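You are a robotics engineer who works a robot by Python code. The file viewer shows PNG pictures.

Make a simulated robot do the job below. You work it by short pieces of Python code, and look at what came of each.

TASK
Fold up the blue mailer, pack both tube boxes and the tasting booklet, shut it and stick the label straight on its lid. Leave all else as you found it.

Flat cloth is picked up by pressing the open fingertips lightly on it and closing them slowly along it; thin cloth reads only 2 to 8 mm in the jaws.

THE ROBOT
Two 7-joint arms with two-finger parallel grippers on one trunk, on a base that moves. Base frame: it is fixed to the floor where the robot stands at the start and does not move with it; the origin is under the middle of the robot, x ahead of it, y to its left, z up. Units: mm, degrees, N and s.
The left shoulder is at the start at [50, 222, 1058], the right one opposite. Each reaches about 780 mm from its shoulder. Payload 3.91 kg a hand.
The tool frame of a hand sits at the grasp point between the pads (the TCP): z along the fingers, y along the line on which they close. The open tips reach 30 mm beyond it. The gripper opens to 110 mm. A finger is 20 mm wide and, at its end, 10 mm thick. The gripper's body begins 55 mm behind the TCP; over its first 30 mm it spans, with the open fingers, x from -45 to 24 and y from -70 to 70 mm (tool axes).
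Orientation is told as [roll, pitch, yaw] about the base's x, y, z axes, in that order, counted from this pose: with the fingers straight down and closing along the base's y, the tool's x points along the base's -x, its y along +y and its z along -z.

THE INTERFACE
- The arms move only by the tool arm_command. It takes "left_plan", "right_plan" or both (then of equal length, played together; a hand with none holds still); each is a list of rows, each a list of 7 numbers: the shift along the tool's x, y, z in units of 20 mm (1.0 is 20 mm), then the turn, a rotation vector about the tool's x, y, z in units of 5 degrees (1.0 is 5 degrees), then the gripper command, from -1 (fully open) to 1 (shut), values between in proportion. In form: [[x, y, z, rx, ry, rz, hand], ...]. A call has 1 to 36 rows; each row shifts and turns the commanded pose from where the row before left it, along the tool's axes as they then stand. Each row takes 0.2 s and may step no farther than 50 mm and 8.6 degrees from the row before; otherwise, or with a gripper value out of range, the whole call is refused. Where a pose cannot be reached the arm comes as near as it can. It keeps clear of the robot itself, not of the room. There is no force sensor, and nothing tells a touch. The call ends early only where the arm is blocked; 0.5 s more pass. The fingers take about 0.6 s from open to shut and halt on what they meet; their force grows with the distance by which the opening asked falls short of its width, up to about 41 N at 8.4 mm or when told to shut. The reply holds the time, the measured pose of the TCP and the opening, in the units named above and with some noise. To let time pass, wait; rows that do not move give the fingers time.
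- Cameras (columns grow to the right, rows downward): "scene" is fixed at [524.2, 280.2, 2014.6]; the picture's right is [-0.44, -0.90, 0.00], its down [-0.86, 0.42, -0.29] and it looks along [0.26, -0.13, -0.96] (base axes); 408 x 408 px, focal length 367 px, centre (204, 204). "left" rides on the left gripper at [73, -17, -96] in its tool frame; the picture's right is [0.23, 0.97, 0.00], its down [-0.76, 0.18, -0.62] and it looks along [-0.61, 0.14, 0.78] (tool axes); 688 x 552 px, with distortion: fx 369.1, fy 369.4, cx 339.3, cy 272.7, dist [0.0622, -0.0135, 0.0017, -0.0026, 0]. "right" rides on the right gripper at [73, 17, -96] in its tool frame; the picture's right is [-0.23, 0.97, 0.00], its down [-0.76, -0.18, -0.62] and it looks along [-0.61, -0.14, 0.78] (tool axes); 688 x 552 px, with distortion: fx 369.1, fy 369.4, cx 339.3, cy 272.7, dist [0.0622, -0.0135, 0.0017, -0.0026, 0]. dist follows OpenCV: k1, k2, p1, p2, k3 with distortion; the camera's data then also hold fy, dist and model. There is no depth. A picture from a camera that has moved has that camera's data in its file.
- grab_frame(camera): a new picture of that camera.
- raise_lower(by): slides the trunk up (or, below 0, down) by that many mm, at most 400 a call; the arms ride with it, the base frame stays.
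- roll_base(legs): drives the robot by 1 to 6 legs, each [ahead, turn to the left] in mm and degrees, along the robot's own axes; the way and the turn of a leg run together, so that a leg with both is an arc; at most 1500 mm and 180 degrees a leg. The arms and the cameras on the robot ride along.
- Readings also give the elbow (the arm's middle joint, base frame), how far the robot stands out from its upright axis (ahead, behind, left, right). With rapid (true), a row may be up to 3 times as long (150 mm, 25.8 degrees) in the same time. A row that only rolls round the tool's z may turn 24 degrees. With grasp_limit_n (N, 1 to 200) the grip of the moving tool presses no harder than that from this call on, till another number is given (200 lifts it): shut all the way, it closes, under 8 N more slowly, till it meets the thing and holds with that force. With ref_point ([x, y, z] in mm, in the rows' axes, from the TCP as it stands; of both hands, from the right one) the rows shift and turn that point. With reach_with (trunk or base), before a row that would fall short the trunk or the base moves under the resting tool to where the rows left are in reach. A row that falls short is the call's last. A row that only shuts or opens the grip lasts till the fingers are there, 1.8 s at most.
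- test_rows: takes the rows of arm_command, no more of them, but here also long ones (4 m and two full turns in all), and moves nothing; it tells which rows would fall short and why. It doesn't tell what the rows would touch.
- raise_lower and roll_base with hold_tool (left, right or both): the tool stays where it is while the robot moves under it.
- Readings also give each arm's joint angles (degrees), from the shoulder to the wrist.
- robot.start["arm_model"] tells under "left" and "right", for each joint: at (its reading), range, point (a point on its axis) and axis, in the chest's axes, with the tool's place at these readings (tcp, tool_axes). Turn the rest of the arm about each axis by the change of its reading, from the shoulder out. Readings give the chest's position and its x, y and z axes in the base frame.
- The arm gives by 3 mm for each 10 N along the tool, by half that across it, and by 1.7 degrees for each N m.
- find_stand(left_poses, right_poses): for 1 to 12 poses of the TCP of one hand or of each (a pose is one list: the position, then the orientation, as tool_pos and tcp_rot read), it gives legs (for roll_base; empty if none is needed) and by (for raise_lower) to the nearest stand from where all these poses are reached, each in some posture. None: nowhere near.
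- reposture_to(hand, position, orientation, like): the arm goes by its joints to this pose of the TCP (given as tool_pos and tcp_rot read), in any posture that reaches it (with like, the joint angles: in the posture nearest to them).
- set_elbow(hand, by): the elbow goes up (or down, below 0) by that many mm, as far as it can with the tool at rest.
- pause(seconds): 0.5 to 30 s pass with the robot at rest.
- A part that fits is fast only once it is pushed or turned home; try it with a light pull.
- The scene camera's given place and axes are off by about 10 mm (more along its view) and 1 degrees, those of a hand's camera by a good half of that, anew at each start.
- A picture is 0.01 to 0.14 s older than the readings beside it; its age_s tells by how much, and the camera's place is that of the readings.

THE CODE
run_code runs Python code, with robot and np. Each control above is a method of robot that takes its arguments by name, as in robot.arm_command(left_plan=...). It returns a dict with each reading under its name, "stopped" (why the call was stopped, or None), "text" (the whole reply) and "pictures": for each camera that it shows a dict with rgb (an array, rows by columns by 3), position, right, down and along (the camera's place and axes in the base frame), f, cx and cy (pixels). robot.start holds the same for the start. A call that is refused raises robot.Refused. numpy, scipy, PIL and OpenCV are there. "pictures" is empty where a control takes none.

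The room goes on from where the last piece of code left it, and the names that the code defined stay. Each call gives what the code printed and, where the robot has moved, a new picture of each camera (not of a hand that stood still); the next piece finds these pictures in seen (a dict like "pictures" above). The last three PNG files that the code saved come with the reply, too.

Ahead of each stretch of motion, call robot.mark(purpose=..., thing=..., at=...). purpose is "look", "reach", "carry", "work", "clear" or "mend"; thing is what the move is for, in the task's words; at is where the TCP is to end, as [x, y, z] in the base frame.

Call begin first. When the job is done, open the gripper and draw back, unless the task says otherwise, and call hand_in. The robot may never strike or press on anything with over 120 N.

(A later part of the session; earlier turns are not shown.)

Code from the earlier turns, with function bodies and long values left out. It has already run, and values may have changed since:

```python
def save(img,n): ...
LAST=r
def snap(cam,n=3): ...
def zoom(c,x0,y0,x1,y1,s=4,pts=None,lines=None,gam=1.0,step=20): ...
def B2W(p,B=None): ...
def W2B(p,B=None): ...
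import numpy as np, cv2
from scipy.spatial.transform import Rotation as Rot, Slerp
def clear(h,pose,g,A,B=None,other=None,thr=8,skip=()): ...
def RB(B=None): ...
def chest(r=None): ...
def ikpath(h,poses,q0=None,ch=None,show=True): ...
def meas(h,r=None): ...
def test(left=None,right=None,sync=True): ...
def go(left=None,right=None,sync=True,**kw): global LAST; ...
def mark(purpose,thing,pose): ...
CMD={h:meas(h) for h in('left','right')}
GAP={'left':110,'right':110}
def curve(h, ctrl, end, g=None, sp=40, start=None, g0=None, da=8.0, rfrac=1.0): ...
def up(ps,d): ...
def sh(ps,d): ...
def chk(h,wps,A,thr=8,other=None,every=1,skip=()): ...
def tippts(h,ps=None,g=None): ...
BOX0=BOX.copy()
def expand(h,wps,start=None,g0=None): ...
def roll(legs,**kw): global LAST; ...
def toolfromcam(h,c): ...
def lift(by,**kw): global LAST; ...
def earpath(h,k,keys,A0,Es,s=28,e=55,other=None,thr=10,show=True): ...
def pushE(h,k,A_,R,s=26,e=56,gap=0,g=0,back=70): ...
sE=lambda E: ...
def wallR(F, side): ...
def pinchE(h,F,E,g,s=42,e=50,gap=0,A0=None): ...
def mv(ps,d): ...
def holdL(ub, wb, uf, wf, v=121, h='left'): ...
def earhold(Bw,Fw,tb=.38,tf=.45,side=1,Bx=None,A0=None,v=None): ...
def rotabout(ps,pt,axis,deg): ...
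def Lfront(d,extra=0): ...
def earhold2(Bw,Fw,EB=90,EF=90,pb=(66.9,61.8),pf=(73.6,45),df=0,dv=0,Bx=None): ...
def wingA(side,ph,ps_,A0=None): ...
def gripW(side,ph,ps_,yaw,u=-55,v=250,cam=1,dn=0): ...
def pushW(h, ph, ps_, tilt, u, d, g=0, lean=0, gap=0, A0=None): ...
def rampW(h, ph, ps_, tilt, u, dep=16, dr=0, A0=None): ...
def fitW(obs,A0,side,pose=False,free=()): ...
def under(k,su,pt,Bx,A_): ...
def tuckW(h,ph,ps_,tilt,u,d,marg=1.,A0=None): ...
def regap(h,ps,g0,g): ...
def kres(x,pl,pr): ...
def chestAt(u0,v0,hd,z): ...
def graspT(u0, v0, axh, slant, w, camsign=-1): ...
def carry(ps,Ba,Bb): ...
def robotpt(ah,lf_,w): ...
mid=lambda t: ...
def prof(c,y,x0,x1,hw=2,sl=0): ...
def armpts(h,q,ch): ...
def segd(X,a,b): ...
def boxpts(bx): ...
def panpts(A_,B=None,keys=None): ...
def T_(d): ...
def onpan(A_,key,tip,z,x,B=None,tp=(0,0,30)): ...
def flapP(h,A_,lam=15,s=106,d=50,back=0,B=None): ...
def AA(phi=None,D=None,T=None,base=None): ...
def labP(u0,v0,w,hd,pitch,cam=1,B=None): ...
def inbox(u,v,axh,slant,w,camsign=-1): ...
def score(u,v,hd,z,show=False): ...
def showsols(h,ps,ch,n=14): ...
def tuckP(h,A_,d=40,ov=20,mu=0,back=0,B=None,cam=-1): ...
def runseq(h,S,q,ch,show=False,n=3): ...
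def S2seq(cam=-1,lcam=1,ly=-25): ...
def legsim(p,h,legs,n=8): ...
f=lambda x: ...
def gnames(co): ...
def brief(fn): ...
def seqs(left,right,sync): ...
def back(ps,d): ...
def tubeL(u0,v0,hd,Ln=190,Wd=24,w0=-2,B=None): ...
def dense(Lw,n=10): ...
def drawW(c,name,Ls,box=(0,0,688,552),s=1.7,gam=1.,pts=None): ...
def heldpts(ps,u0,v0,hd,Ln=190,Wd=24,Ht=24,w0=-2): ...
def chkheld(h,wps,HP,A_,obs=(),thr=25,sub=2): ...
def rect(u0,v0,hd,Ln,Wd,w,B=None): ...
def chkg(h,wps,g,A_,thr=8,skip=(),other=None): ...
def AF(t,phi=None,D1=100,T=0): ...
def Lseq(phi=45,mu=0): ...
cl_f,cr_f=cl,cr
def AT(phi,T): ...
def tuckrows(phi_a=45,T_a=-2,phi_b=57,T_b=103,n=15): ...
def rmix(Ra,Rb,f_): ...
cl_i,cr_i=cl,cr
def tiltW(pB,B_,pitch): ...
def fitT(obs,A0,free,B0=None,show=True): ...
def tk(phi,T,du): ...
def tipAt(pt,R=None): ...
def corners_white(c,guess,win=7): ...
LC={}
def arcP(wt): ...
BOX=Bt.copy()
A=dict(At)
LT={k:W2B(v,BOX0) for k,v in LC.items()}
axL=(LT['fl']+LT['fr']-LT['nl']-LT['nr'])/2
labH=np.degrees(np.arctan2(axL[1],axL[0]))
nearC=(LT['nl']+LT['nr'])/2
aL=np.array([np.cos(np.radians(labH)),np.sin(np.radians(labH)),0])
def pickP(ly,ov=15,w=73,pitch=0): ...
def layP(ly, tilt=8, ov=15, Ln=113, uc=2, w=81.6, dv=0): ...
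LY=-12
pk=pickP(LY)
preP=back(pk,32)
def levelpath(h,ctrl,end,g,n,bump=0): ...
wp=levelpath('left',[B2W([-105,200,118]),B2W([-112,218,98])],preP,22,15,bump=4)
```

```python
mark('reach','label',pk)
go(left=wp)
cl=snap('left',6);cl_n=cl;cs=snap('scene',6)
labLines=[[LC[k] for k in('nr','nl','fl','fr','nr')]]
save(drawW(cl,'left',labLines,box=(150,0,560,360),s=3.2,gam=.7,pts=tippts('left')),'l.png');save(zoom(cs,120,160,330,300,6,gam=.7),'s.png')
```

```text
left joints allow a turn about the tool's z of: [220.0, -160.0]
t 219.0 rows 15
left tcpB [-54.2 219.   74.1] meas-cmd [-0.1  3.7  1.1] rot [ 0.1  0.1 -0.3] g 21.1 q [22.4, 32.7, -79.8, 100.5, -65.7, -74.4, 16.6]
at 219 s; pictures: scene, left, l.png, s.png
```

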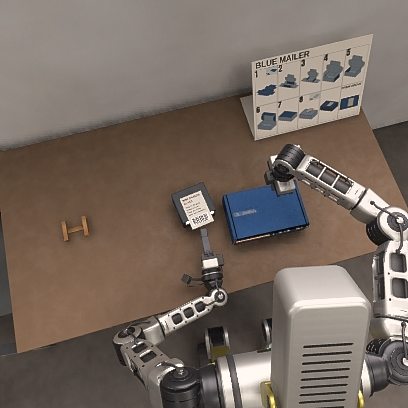

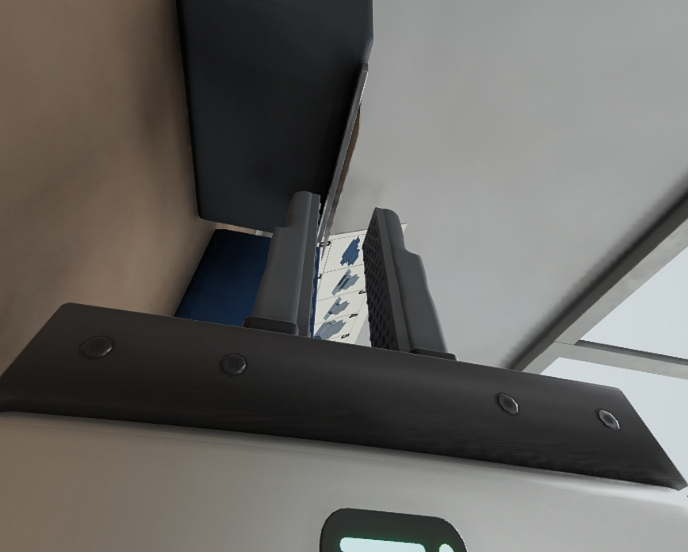

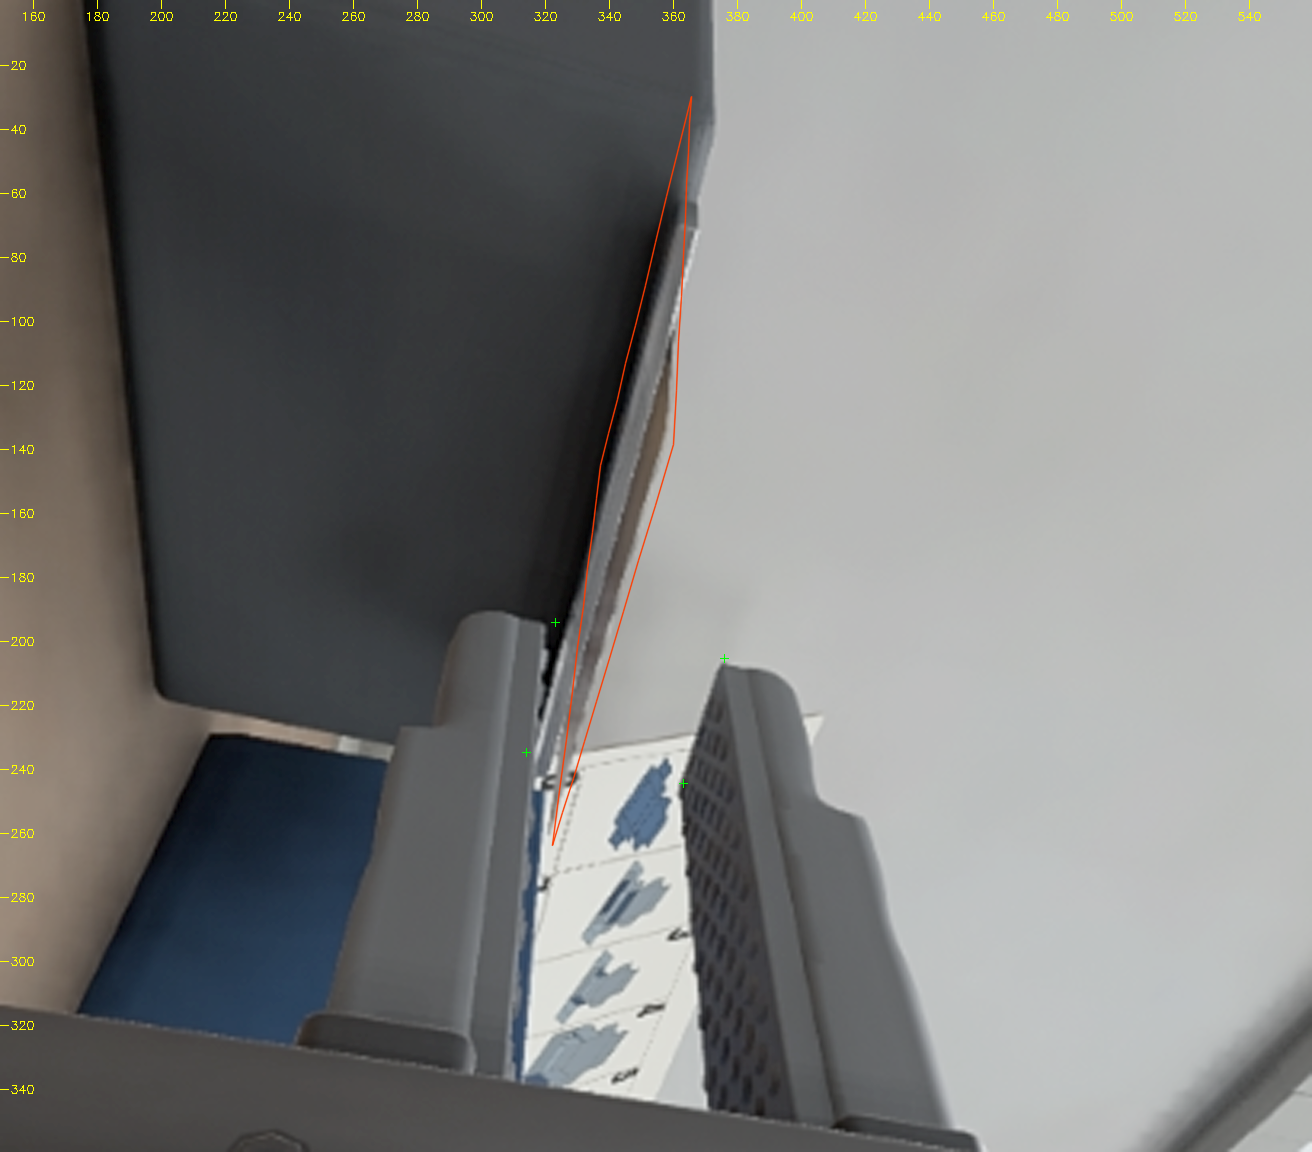

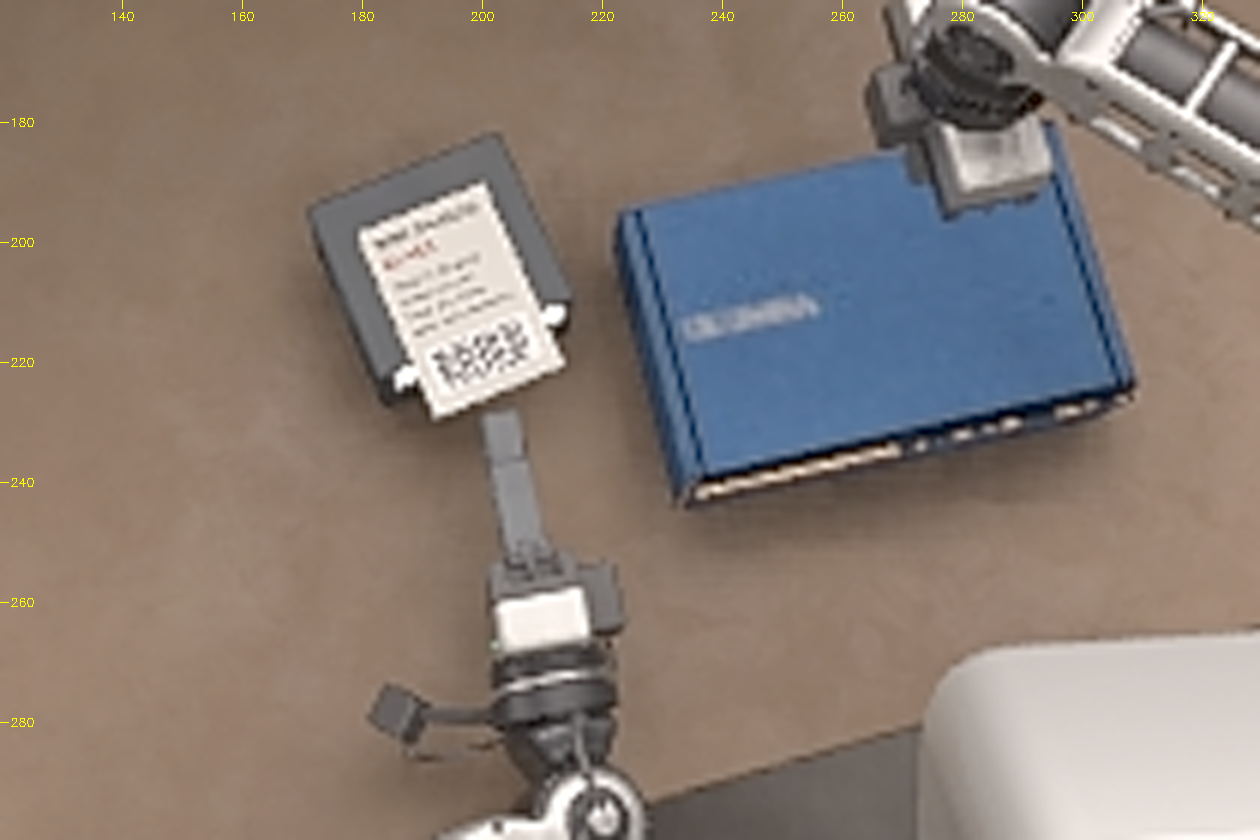

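```python
pk=sh(pickP(LY,ov=16,w=71.2),(0,-2,0))
go(left=[(back(pk,12),18,-1),(pk,14,-1)])
cl=snap('left',6);cl_o=cl;cs=snap('scene',6)
save(drawW(cl,'left',labLines,box=(240,0,460,340),s=4,gam=.7,pts=tippts('left')),'l.png');save(zoom(cl,240,0,460,340,4,gam=.7),'l2.png');save(zoom(cs,160,170,240,260,10,gam=.7),'s.png')
```

```text
left joints allow a turn about the tool's z of: [220.0, -160.0]
t 220.0 rows 2
left tcpB [-19.7 214.7  73.4] meas-cmd [1.5 2.  2.2] rot [ 0.1 -0.  -0.1] g 14.3 q [25.2, 30.6, -77.9, 95.2, -63.7, -70.6, 17.8]
at 220 s; pictures: scene, left, l.png, l2.png, s.png
```

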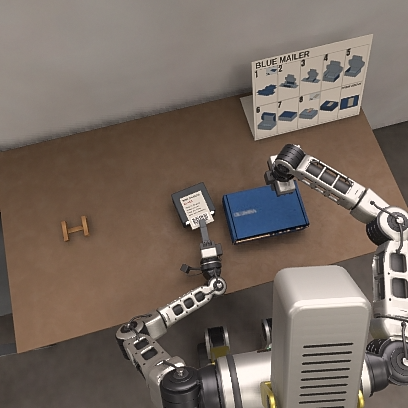

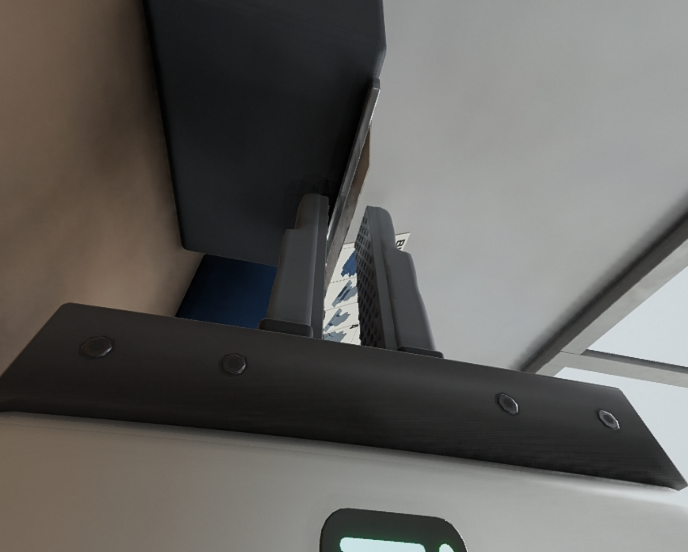

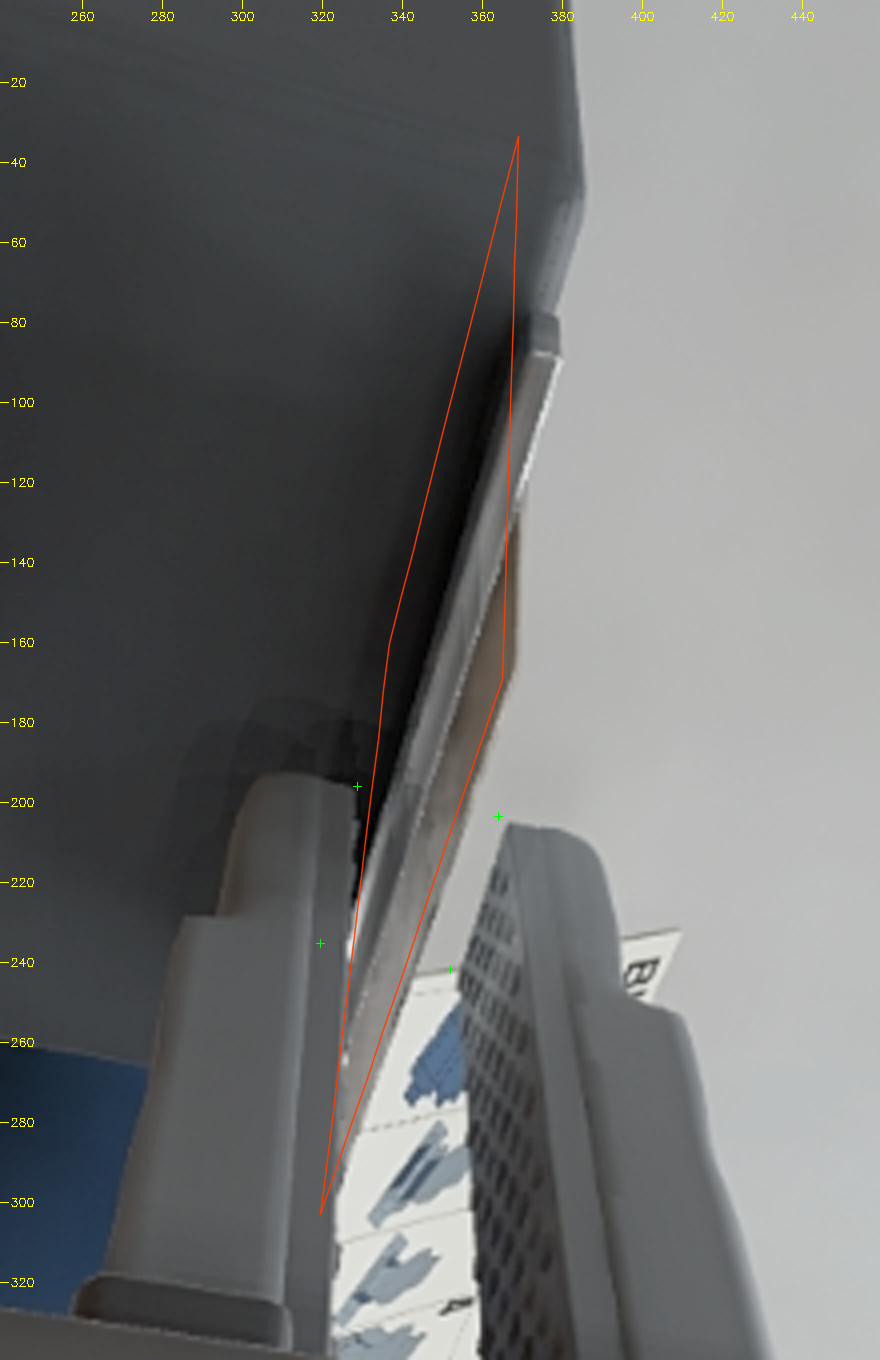

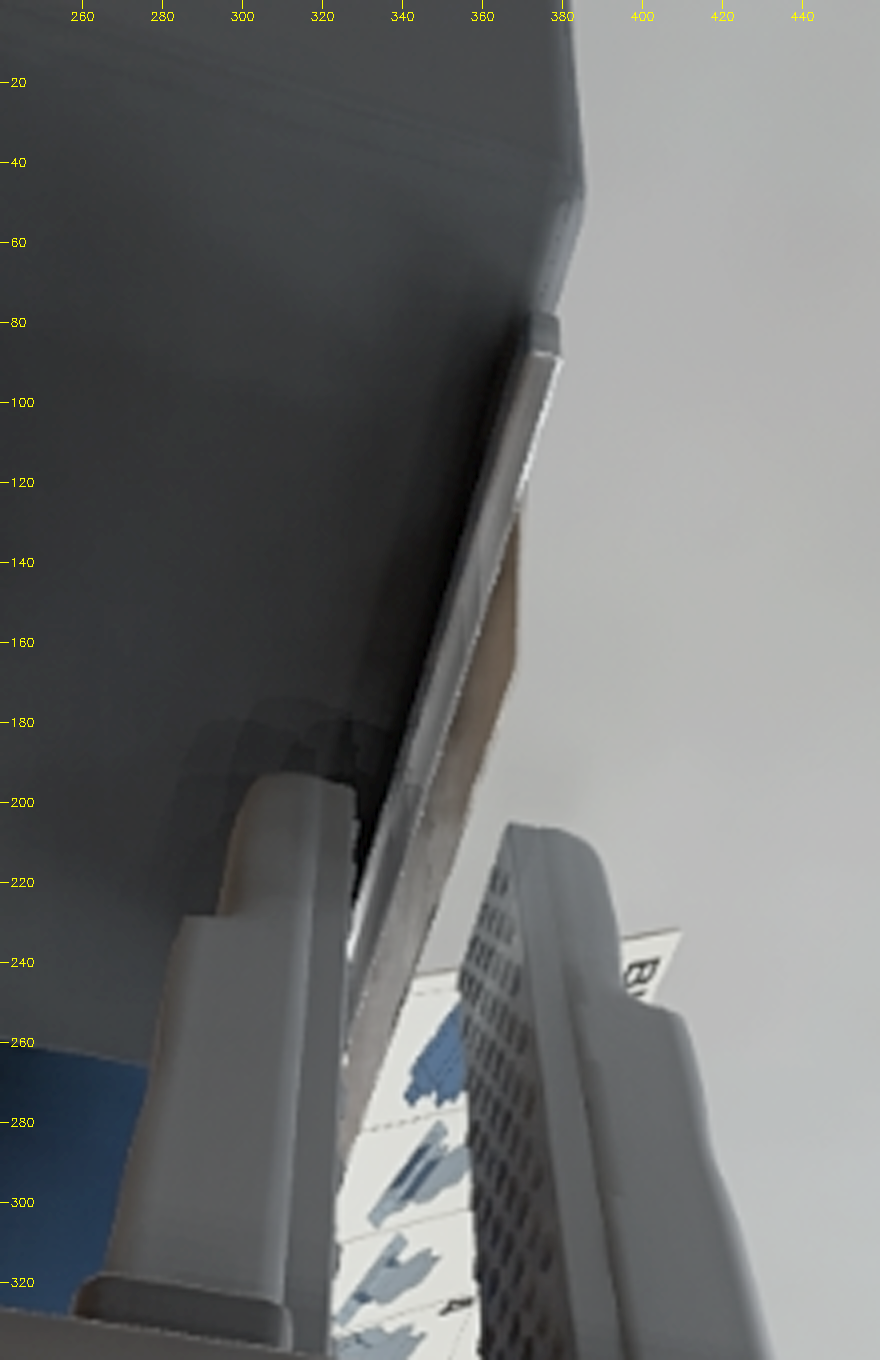

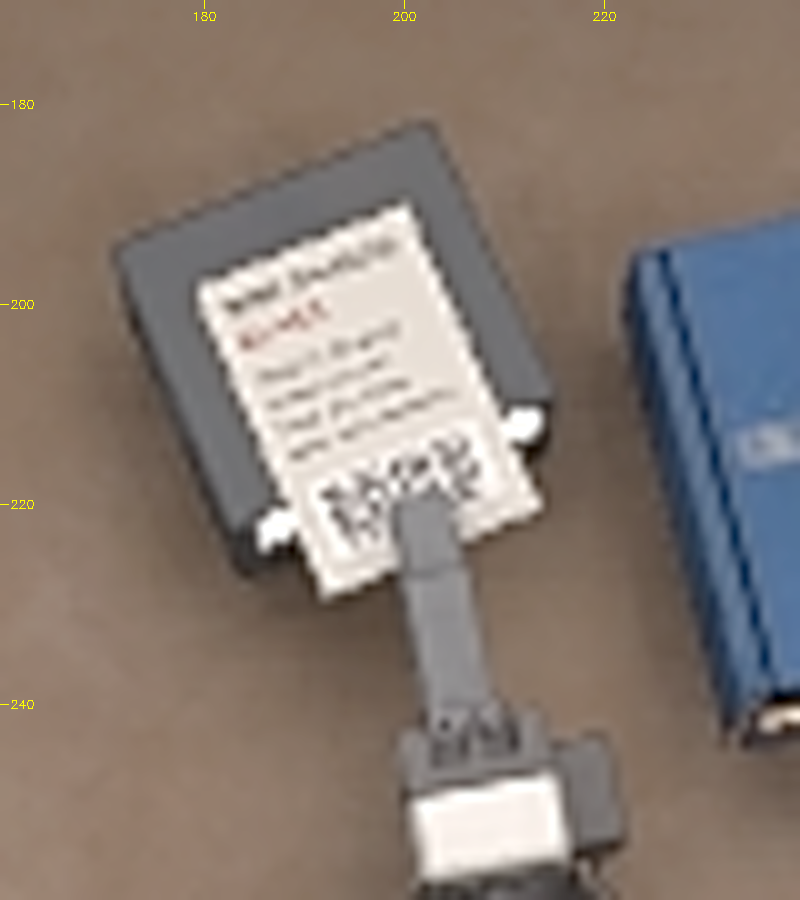

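```python
go(left=[(None,0,-1)],grasp_limit_n=28)
pkm=meas('left');cl_p=snap('left',4);cs_p=snap('scene',10)
LCt={k:(v-pkm[0])@pkm[1] for k,v in LC.items()};print({k:v.round(1) for k,v in LCt.items()})
farW=(LC['fl']+LC['fr'])/2;axW=(LC['nl']-LC['nr']);axW[2]=0;axW/=np.linalg.norm(axW);aW=np.cross(axW,[0,0,1])
p1=mv(rotabout(pk,farW,axW,3.5),np.array([0,0,1.5])-aW*1);p2=mv(rotabout(pk,farW,axW,8),np.array([0,0,8])-aW*6);p3=mv(rotabout(pk,farW,axW,8),np.array([0,0,24])-aW*16)
print([W2B(p_[0]).round(1) for p_ in(pk,p1,p2,p3)])
mark('carry','label',layP(LY))
go(left=[(p1,0,-1),(p2,0,-1),(p3,0,-1)])
cl=snap('left',6);cs=snap('scene',10)
def labNow(h='left'):
    m=meas(h);return {k:m[0]+m[1]@v for k,v in LCt.items()}
Ln_=labNow()
save(drawW(cl,'left',[[Ln_[k] for k in('nr','nl','fl','fr','nr')]],box=(200,0,480,340),s=3.5,gam=.7),'l.png');save(np.hstack([zoom(cs_p,160,170,240,260,8,gam=.7),zoom(cs,160,170,240,260,8,gam=.7)]),'s.png')
```

```text
left joints allow a turn about the tool's z of: [220.0, -160.0]
t 225.2 rows 1
left tcpB [-19.7 214.8  73.6] meas-cmd [1.4 2.1 2.4] rot [ 0.1 -0.1 -0.1] g 1.0 q [25.2, 30.6, -77.9, 95.2, -63.8, -70.6, 17.8]
{'nr': array([-39.7,  -0.9,  20.9]), 'nl': array([33. , -0.6,  4.9]), 'fl': array([ 56. ,   0.6, 113.5]), 'fr': array([-15.6,   0.7, 131.4])}
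[array([-21.2, 212.8,  71.2]), array([-22.1, 212.6,  80.4]), array([-26.3, 211.8,  96.7]), array([-36.1, 209.9, 112.7])]
left joints allow a turn about the tool's z of: [220.0, -190.0]
t 226.7 rows 3
left tcpB [-36.9 211.5 112.6] meas-cmd [-0.8  1.6 -0.1] rot [ 0.3 -0.2 -0.2] g 0.6 q [26.3, 34.3, -75.7, 110.3, -49.8, -73.5, 5.1]
at 227 s; pictures: scene, left, l.png, s.png
```

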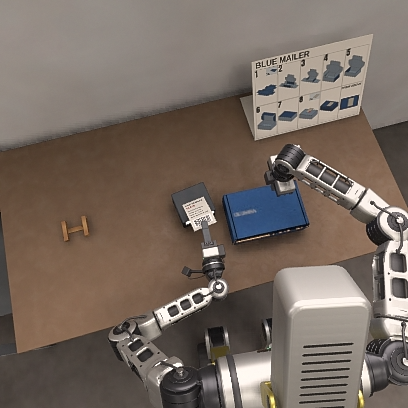

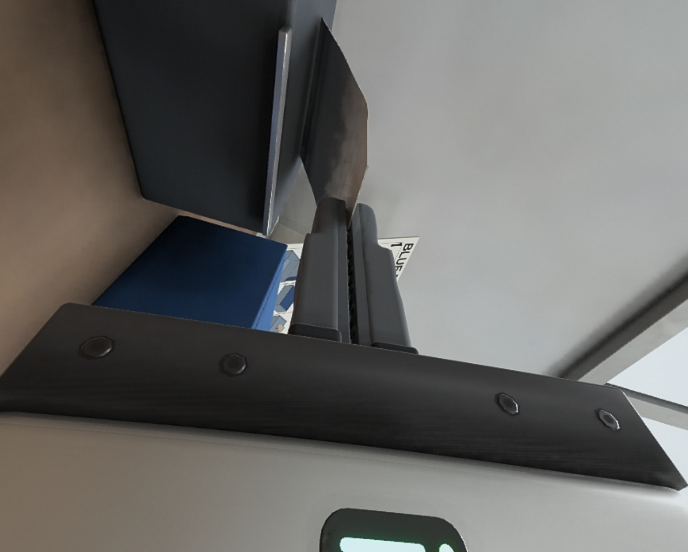

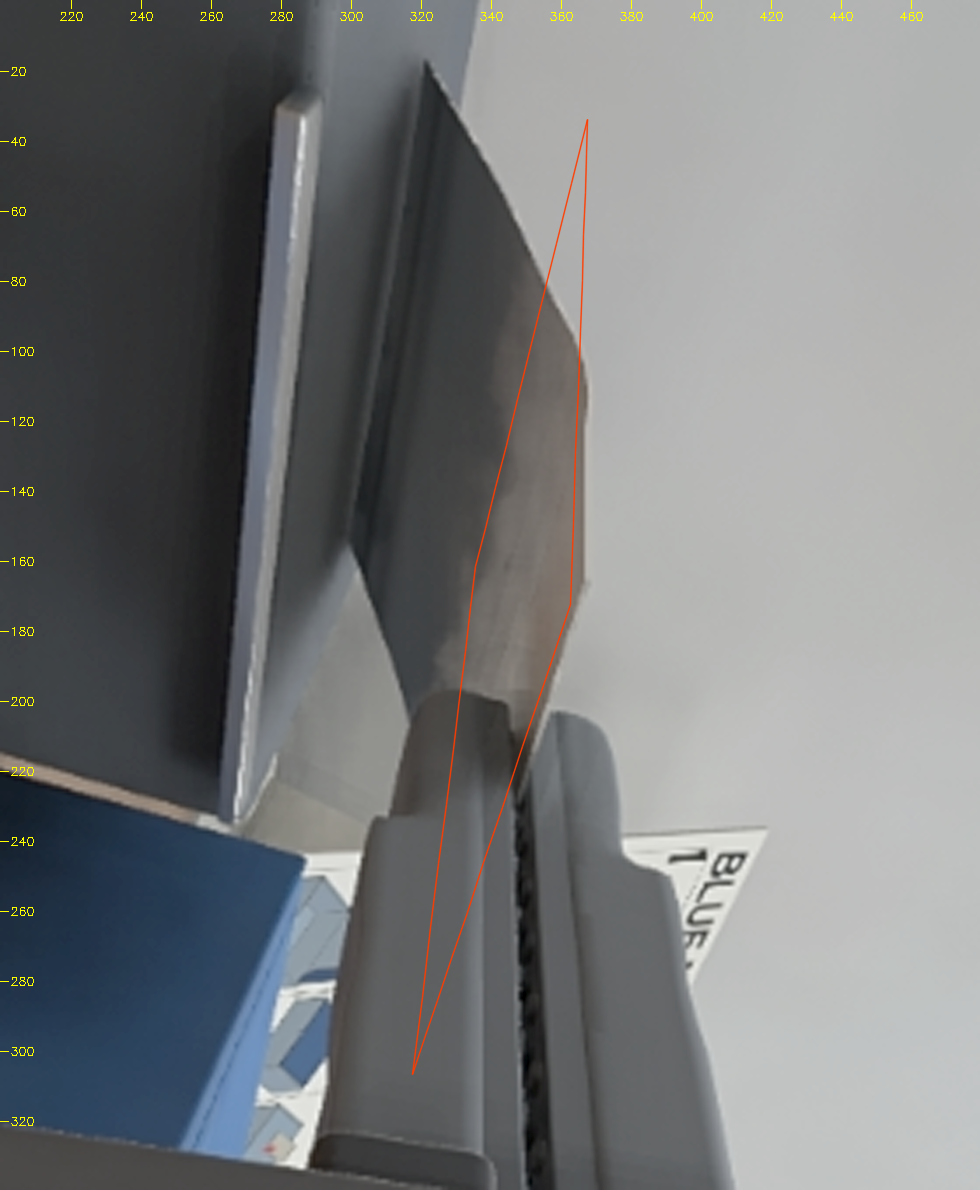

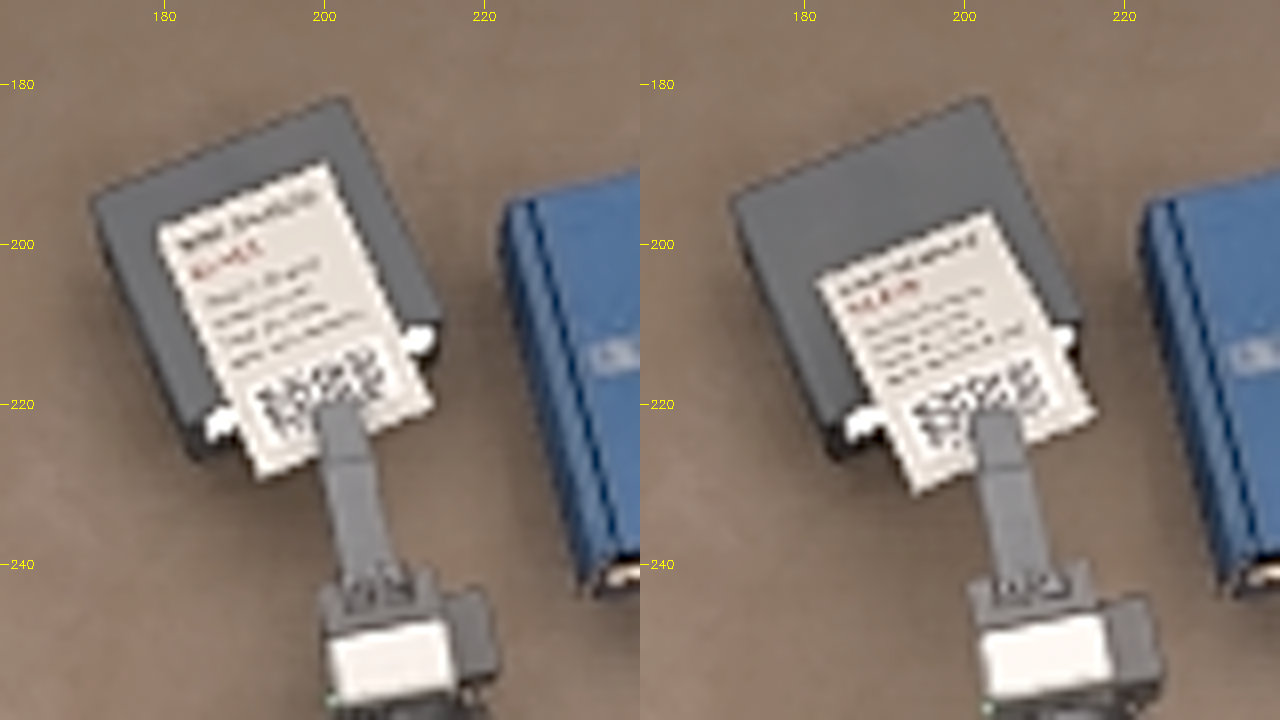

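```python
Llab=112.5
def layP(tilt,wtip,uc=2,dv=0,dh=0):
    # the hand pose that would put the flat label centred at (uc,dv), raised to wtip at the fingertips and tilted about them
    B_=BOX.copy();B_[3]+=dh
    cen=np.mean(list(LCt.values()),0)*[1,0,1];a_=(LCt['fl']+LCt['fr']-LCt['nl']-LCt['nr'])*[1,0,1];a_/=np.linalg.norm(a_)
    Ml=np.c_[a_,np.cross([0,1,0],a_),[0,1,0]];R=RB(B_)@Ml.T
    p=B2W([uc,dv,wtip])-R@cen;tip=p+R@[0,0,30]
    return rotabout((p,R),tip,RB(B_)@[0,1,0],tilt)
hi=layP(3,150);print(W2B(hi[0]).round(1),(RB().T@hi[1]).round(2))
full=curve('left',[B2W([-45,205,165]),B2W([-60,120,165])],hi,0,sp=32)
print([W2B(w[0][0]).round().tolist() for w in full])
chk('left',full,A,thr=15,other=(CMD['right'],0),skip=('label',));test(left=full)
go(left=full[:2])
cl=snap('left',6);cs=snap('scene',10);cl_q=cl
Ln_=labNow()
save(drawW(cl,'left',[[Ln_[k] for k in('nr','nl','fl','fr','nr')]],box=(160,0,480,340),s=3.5,gam=.7),'l.png');save(zoom(cs,160,170,260,260,8,gam=.7),'s.png')
```

```text
[-65.9   6.  151.5] [[ 0.21  0.05  0.98]
 [ 0.98  0.   -0.21]
 [-0.01  1.   -0.05]]
[[-42.0, 198.0, 137.0], [-48.0, 174.0, 151.0], [-52.0, 147.0, 157.0], [-56.0, 119.0, 159.0], [-59.0, 91.0, 159.0], [-62.0, 62.0, 157.0], [-64.0, 34.0, 155.0], [-66.0, 6.0, 152.0]]
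8 rows: every row is in reach
left joints allow a turn about the tool's z of: [230.0, -200.0]
t 227.6 rows 2
left tcpB [-48.5 175.8 152.1] meas-cmd [-0.8  1.3  1. ] rot [-0.1  0.2 -0.2] g 0.6 q [27.8, 30.5, -75.3, 115.7, -47.7, -76.2, -2.8]
at 228 s; pictures: scene, left, l.png, s.png
```

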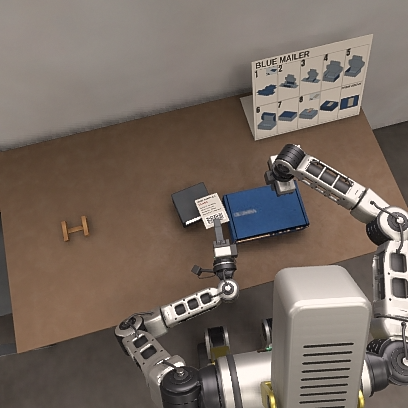

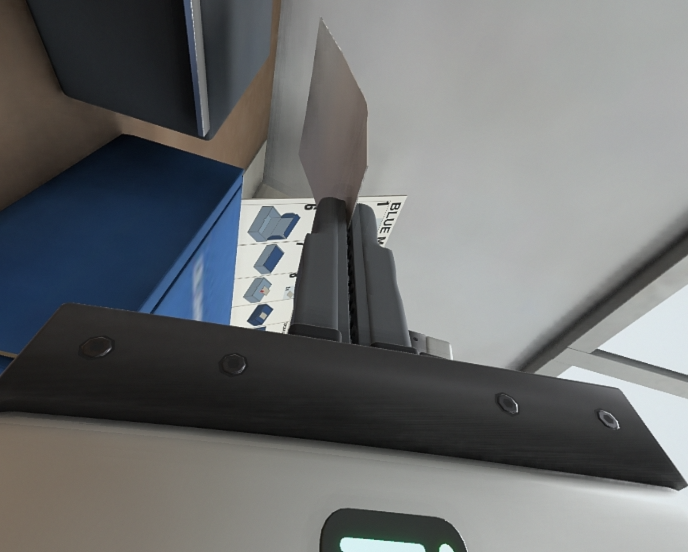

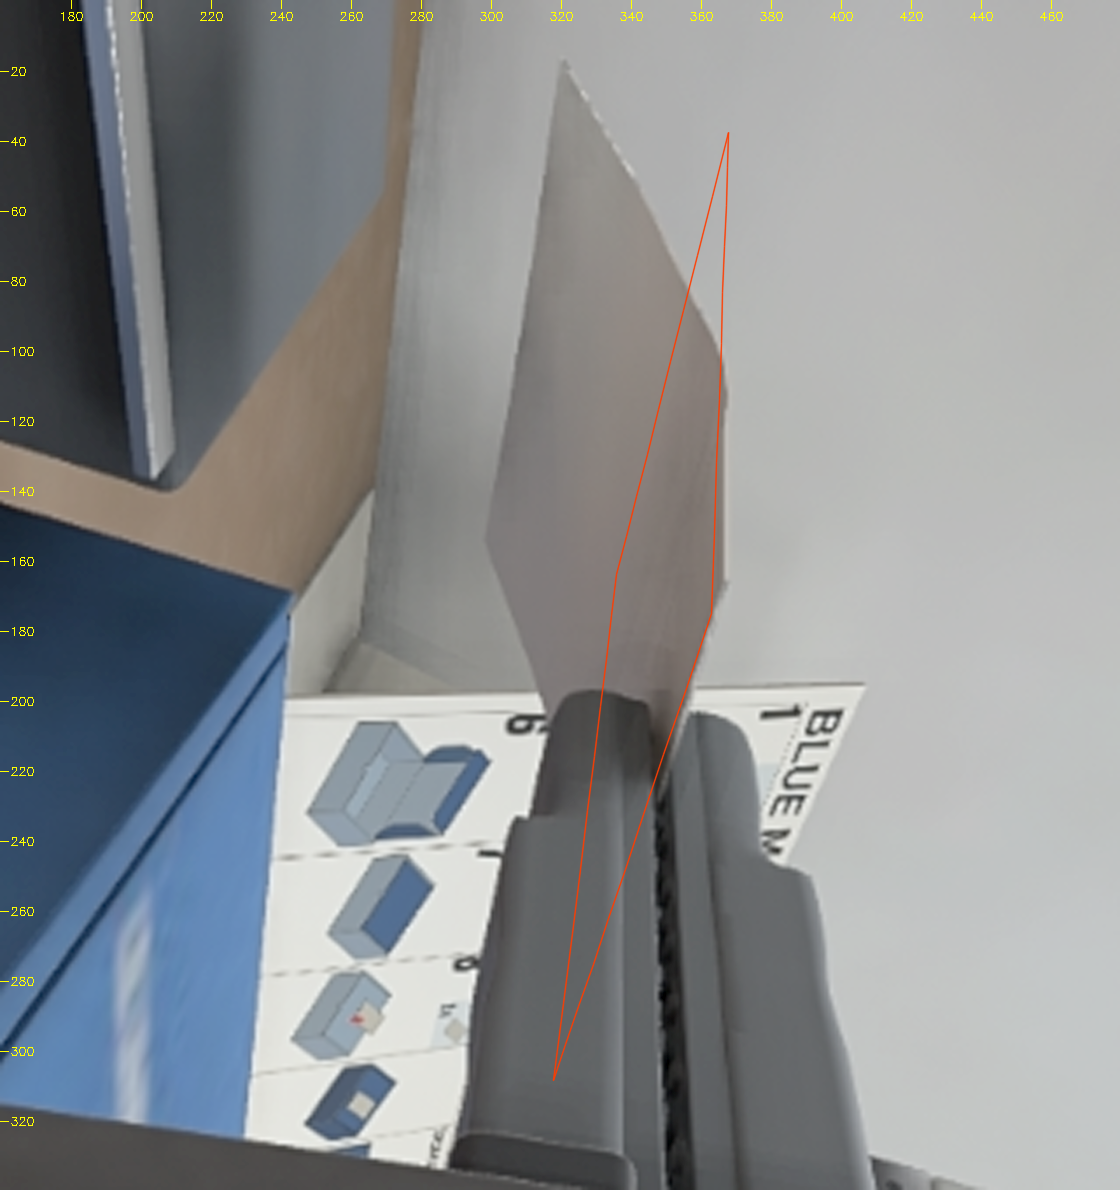

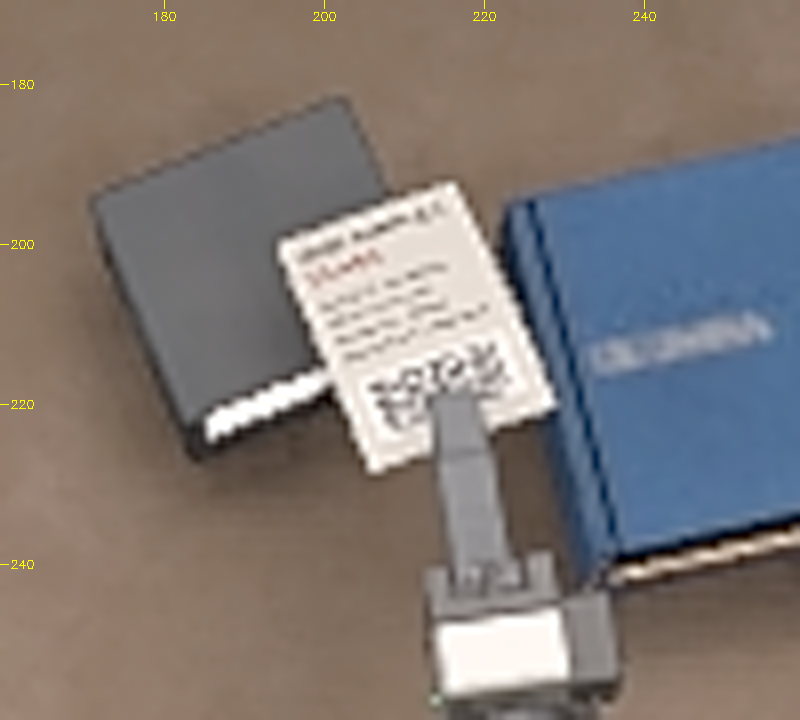

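```python
go(left=full[2:])
cl=snap('left',6);cs=snap('scene',12);cr=snap('right',8);cl_r,cr_r,cs_r=cl,cr,cs
save(zoom(cl,100,0,480,340,3.2,gam=.7),'l.png');save(zoom(cs,210,160,330,270,9,gam=.7,step=5),'s.png');save(zoom(cr,200,0,688,350,2.8,gam=.8),'r.png')
```

```text
left joints allow a turn about the tool's z of: [220.0, -110.0]
t 229.2 rows 6
left tcpB [-65.5   6.  153. ] meas-cmd [ 0.4 -0.   1.5] rot [0.2 0.2 0.1] g 0.6 q [31.8, 3.6, -82.5, 93.9, -53.6, -75.5, -4.7]
at 229 s; pictures: scene, left, l.png, s.png, r.png
```

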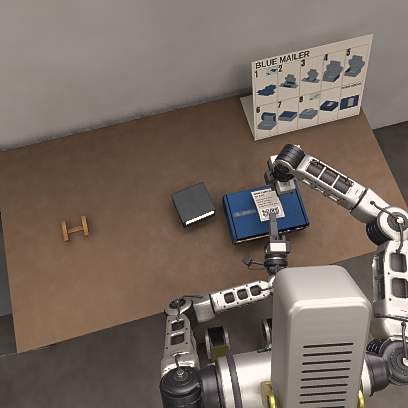

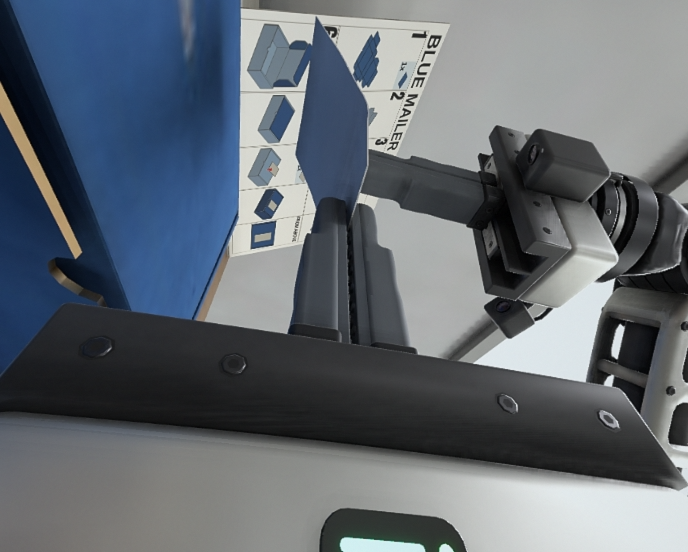

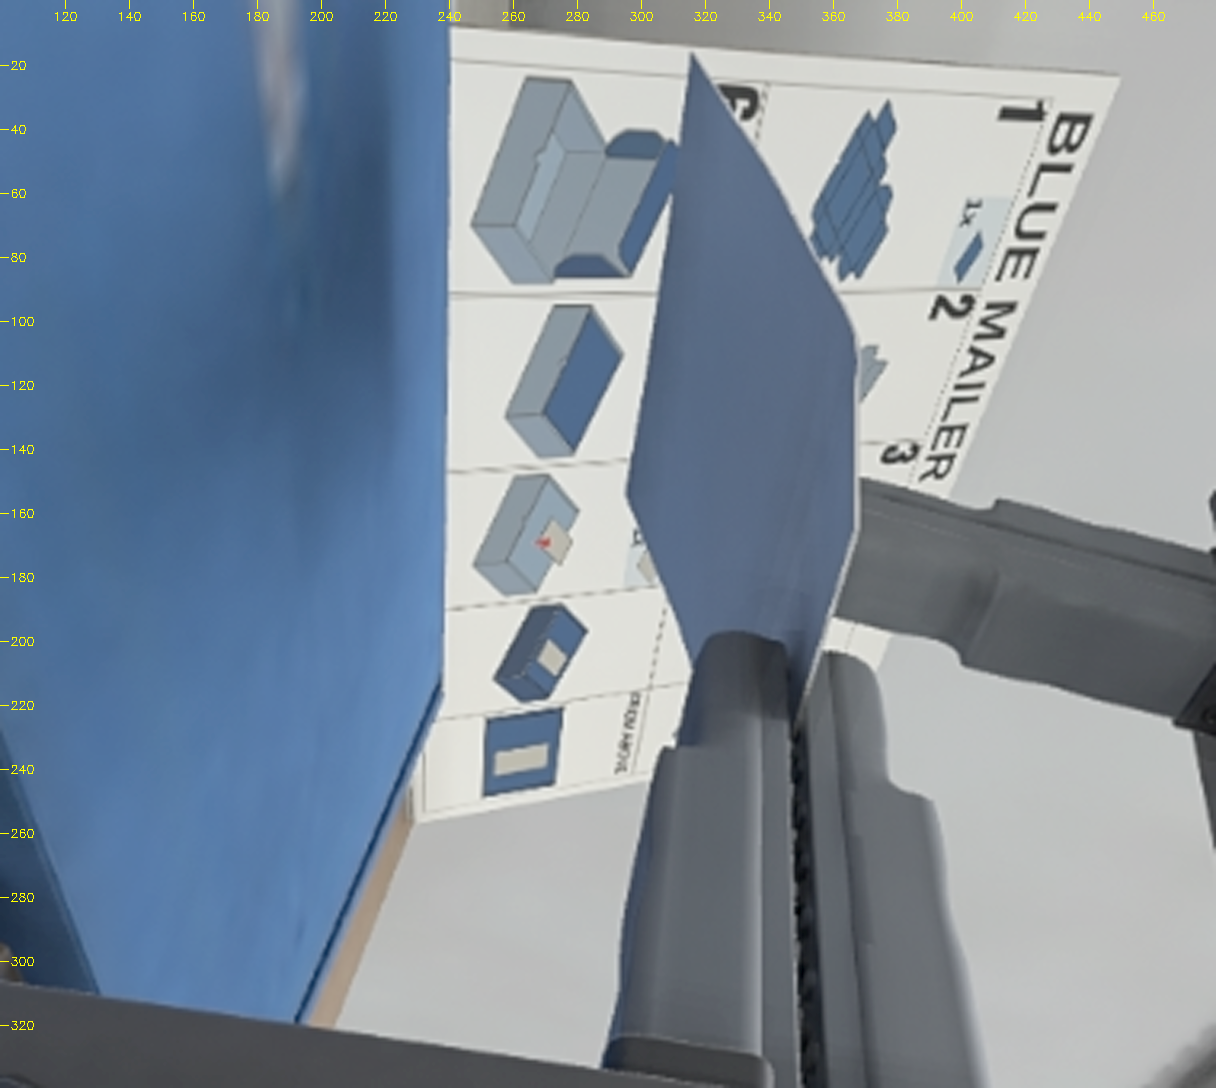

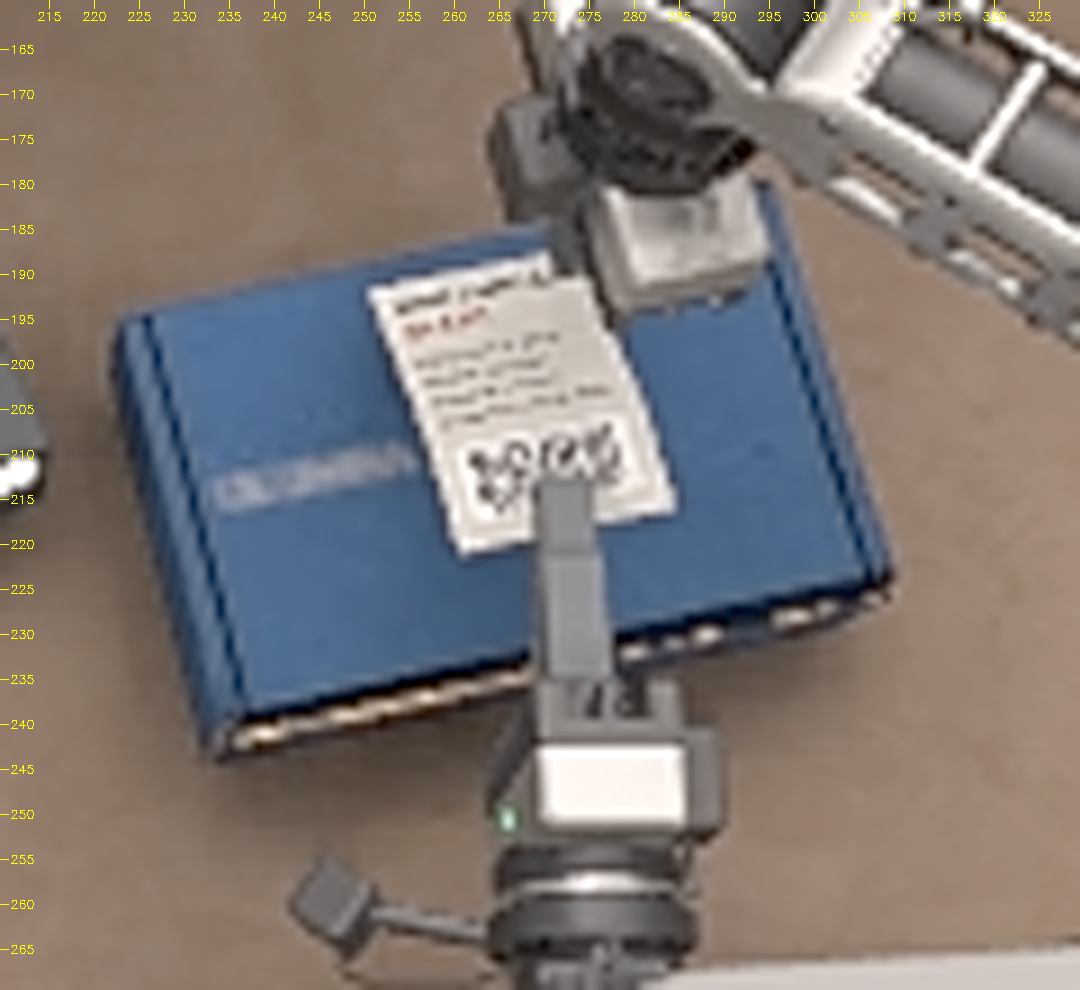

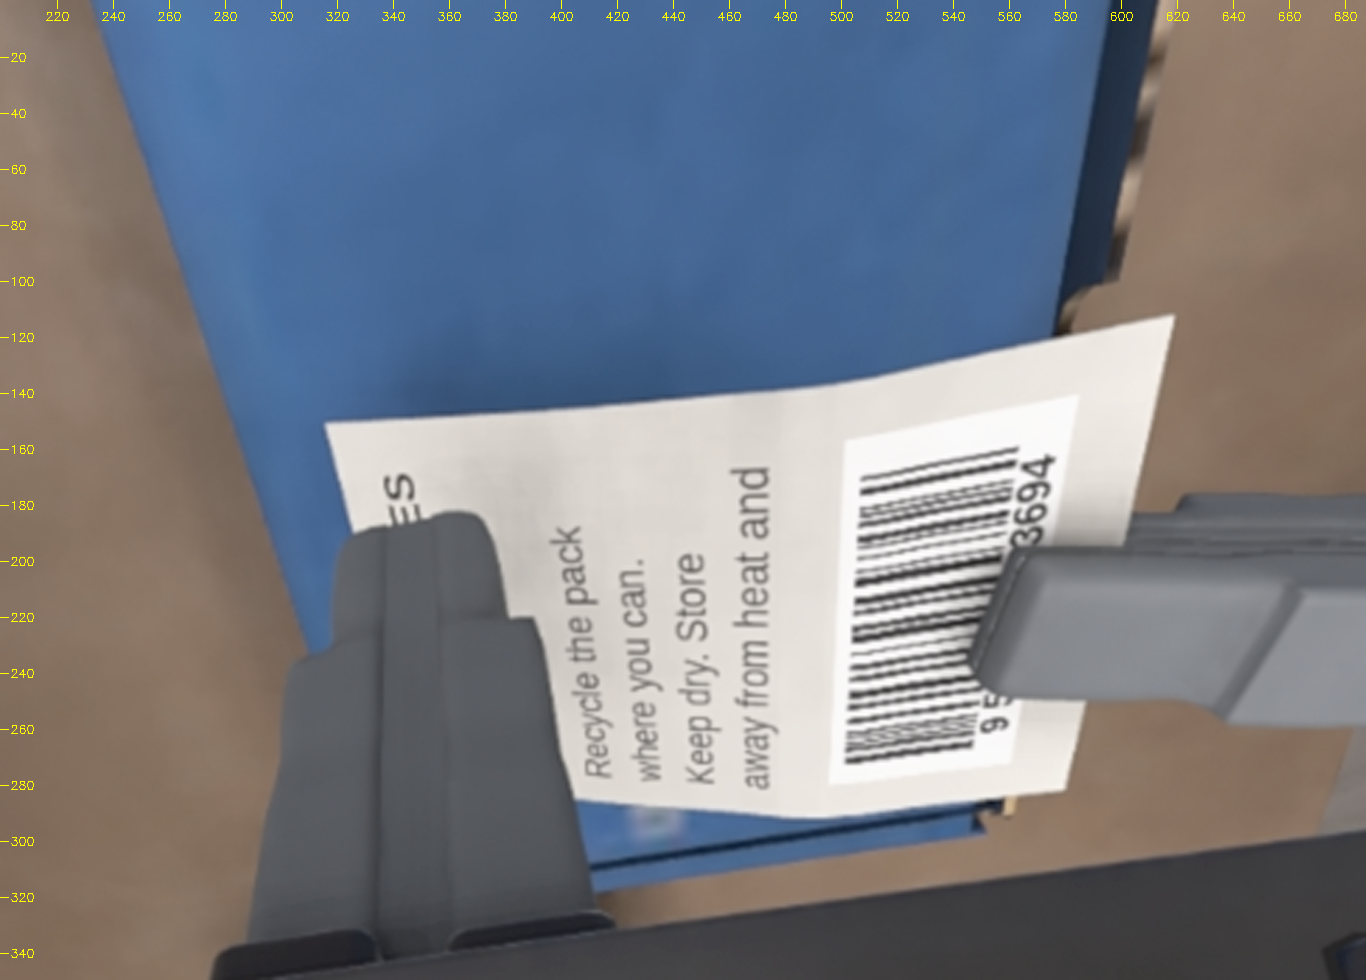

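```python
save(np.hstack([zoom(cr_f,160,200,232,256,10,step=5),np.pad(zoom(cr_i,210,250,282,306,10,step=5),((0,0),(0,0),(0,0)))]),'a.png');save(zoom(cl_r,240,190,300,256,12,step=5),'b.png')
```

```text
at 229 s; pictures: a.png, b.png
```

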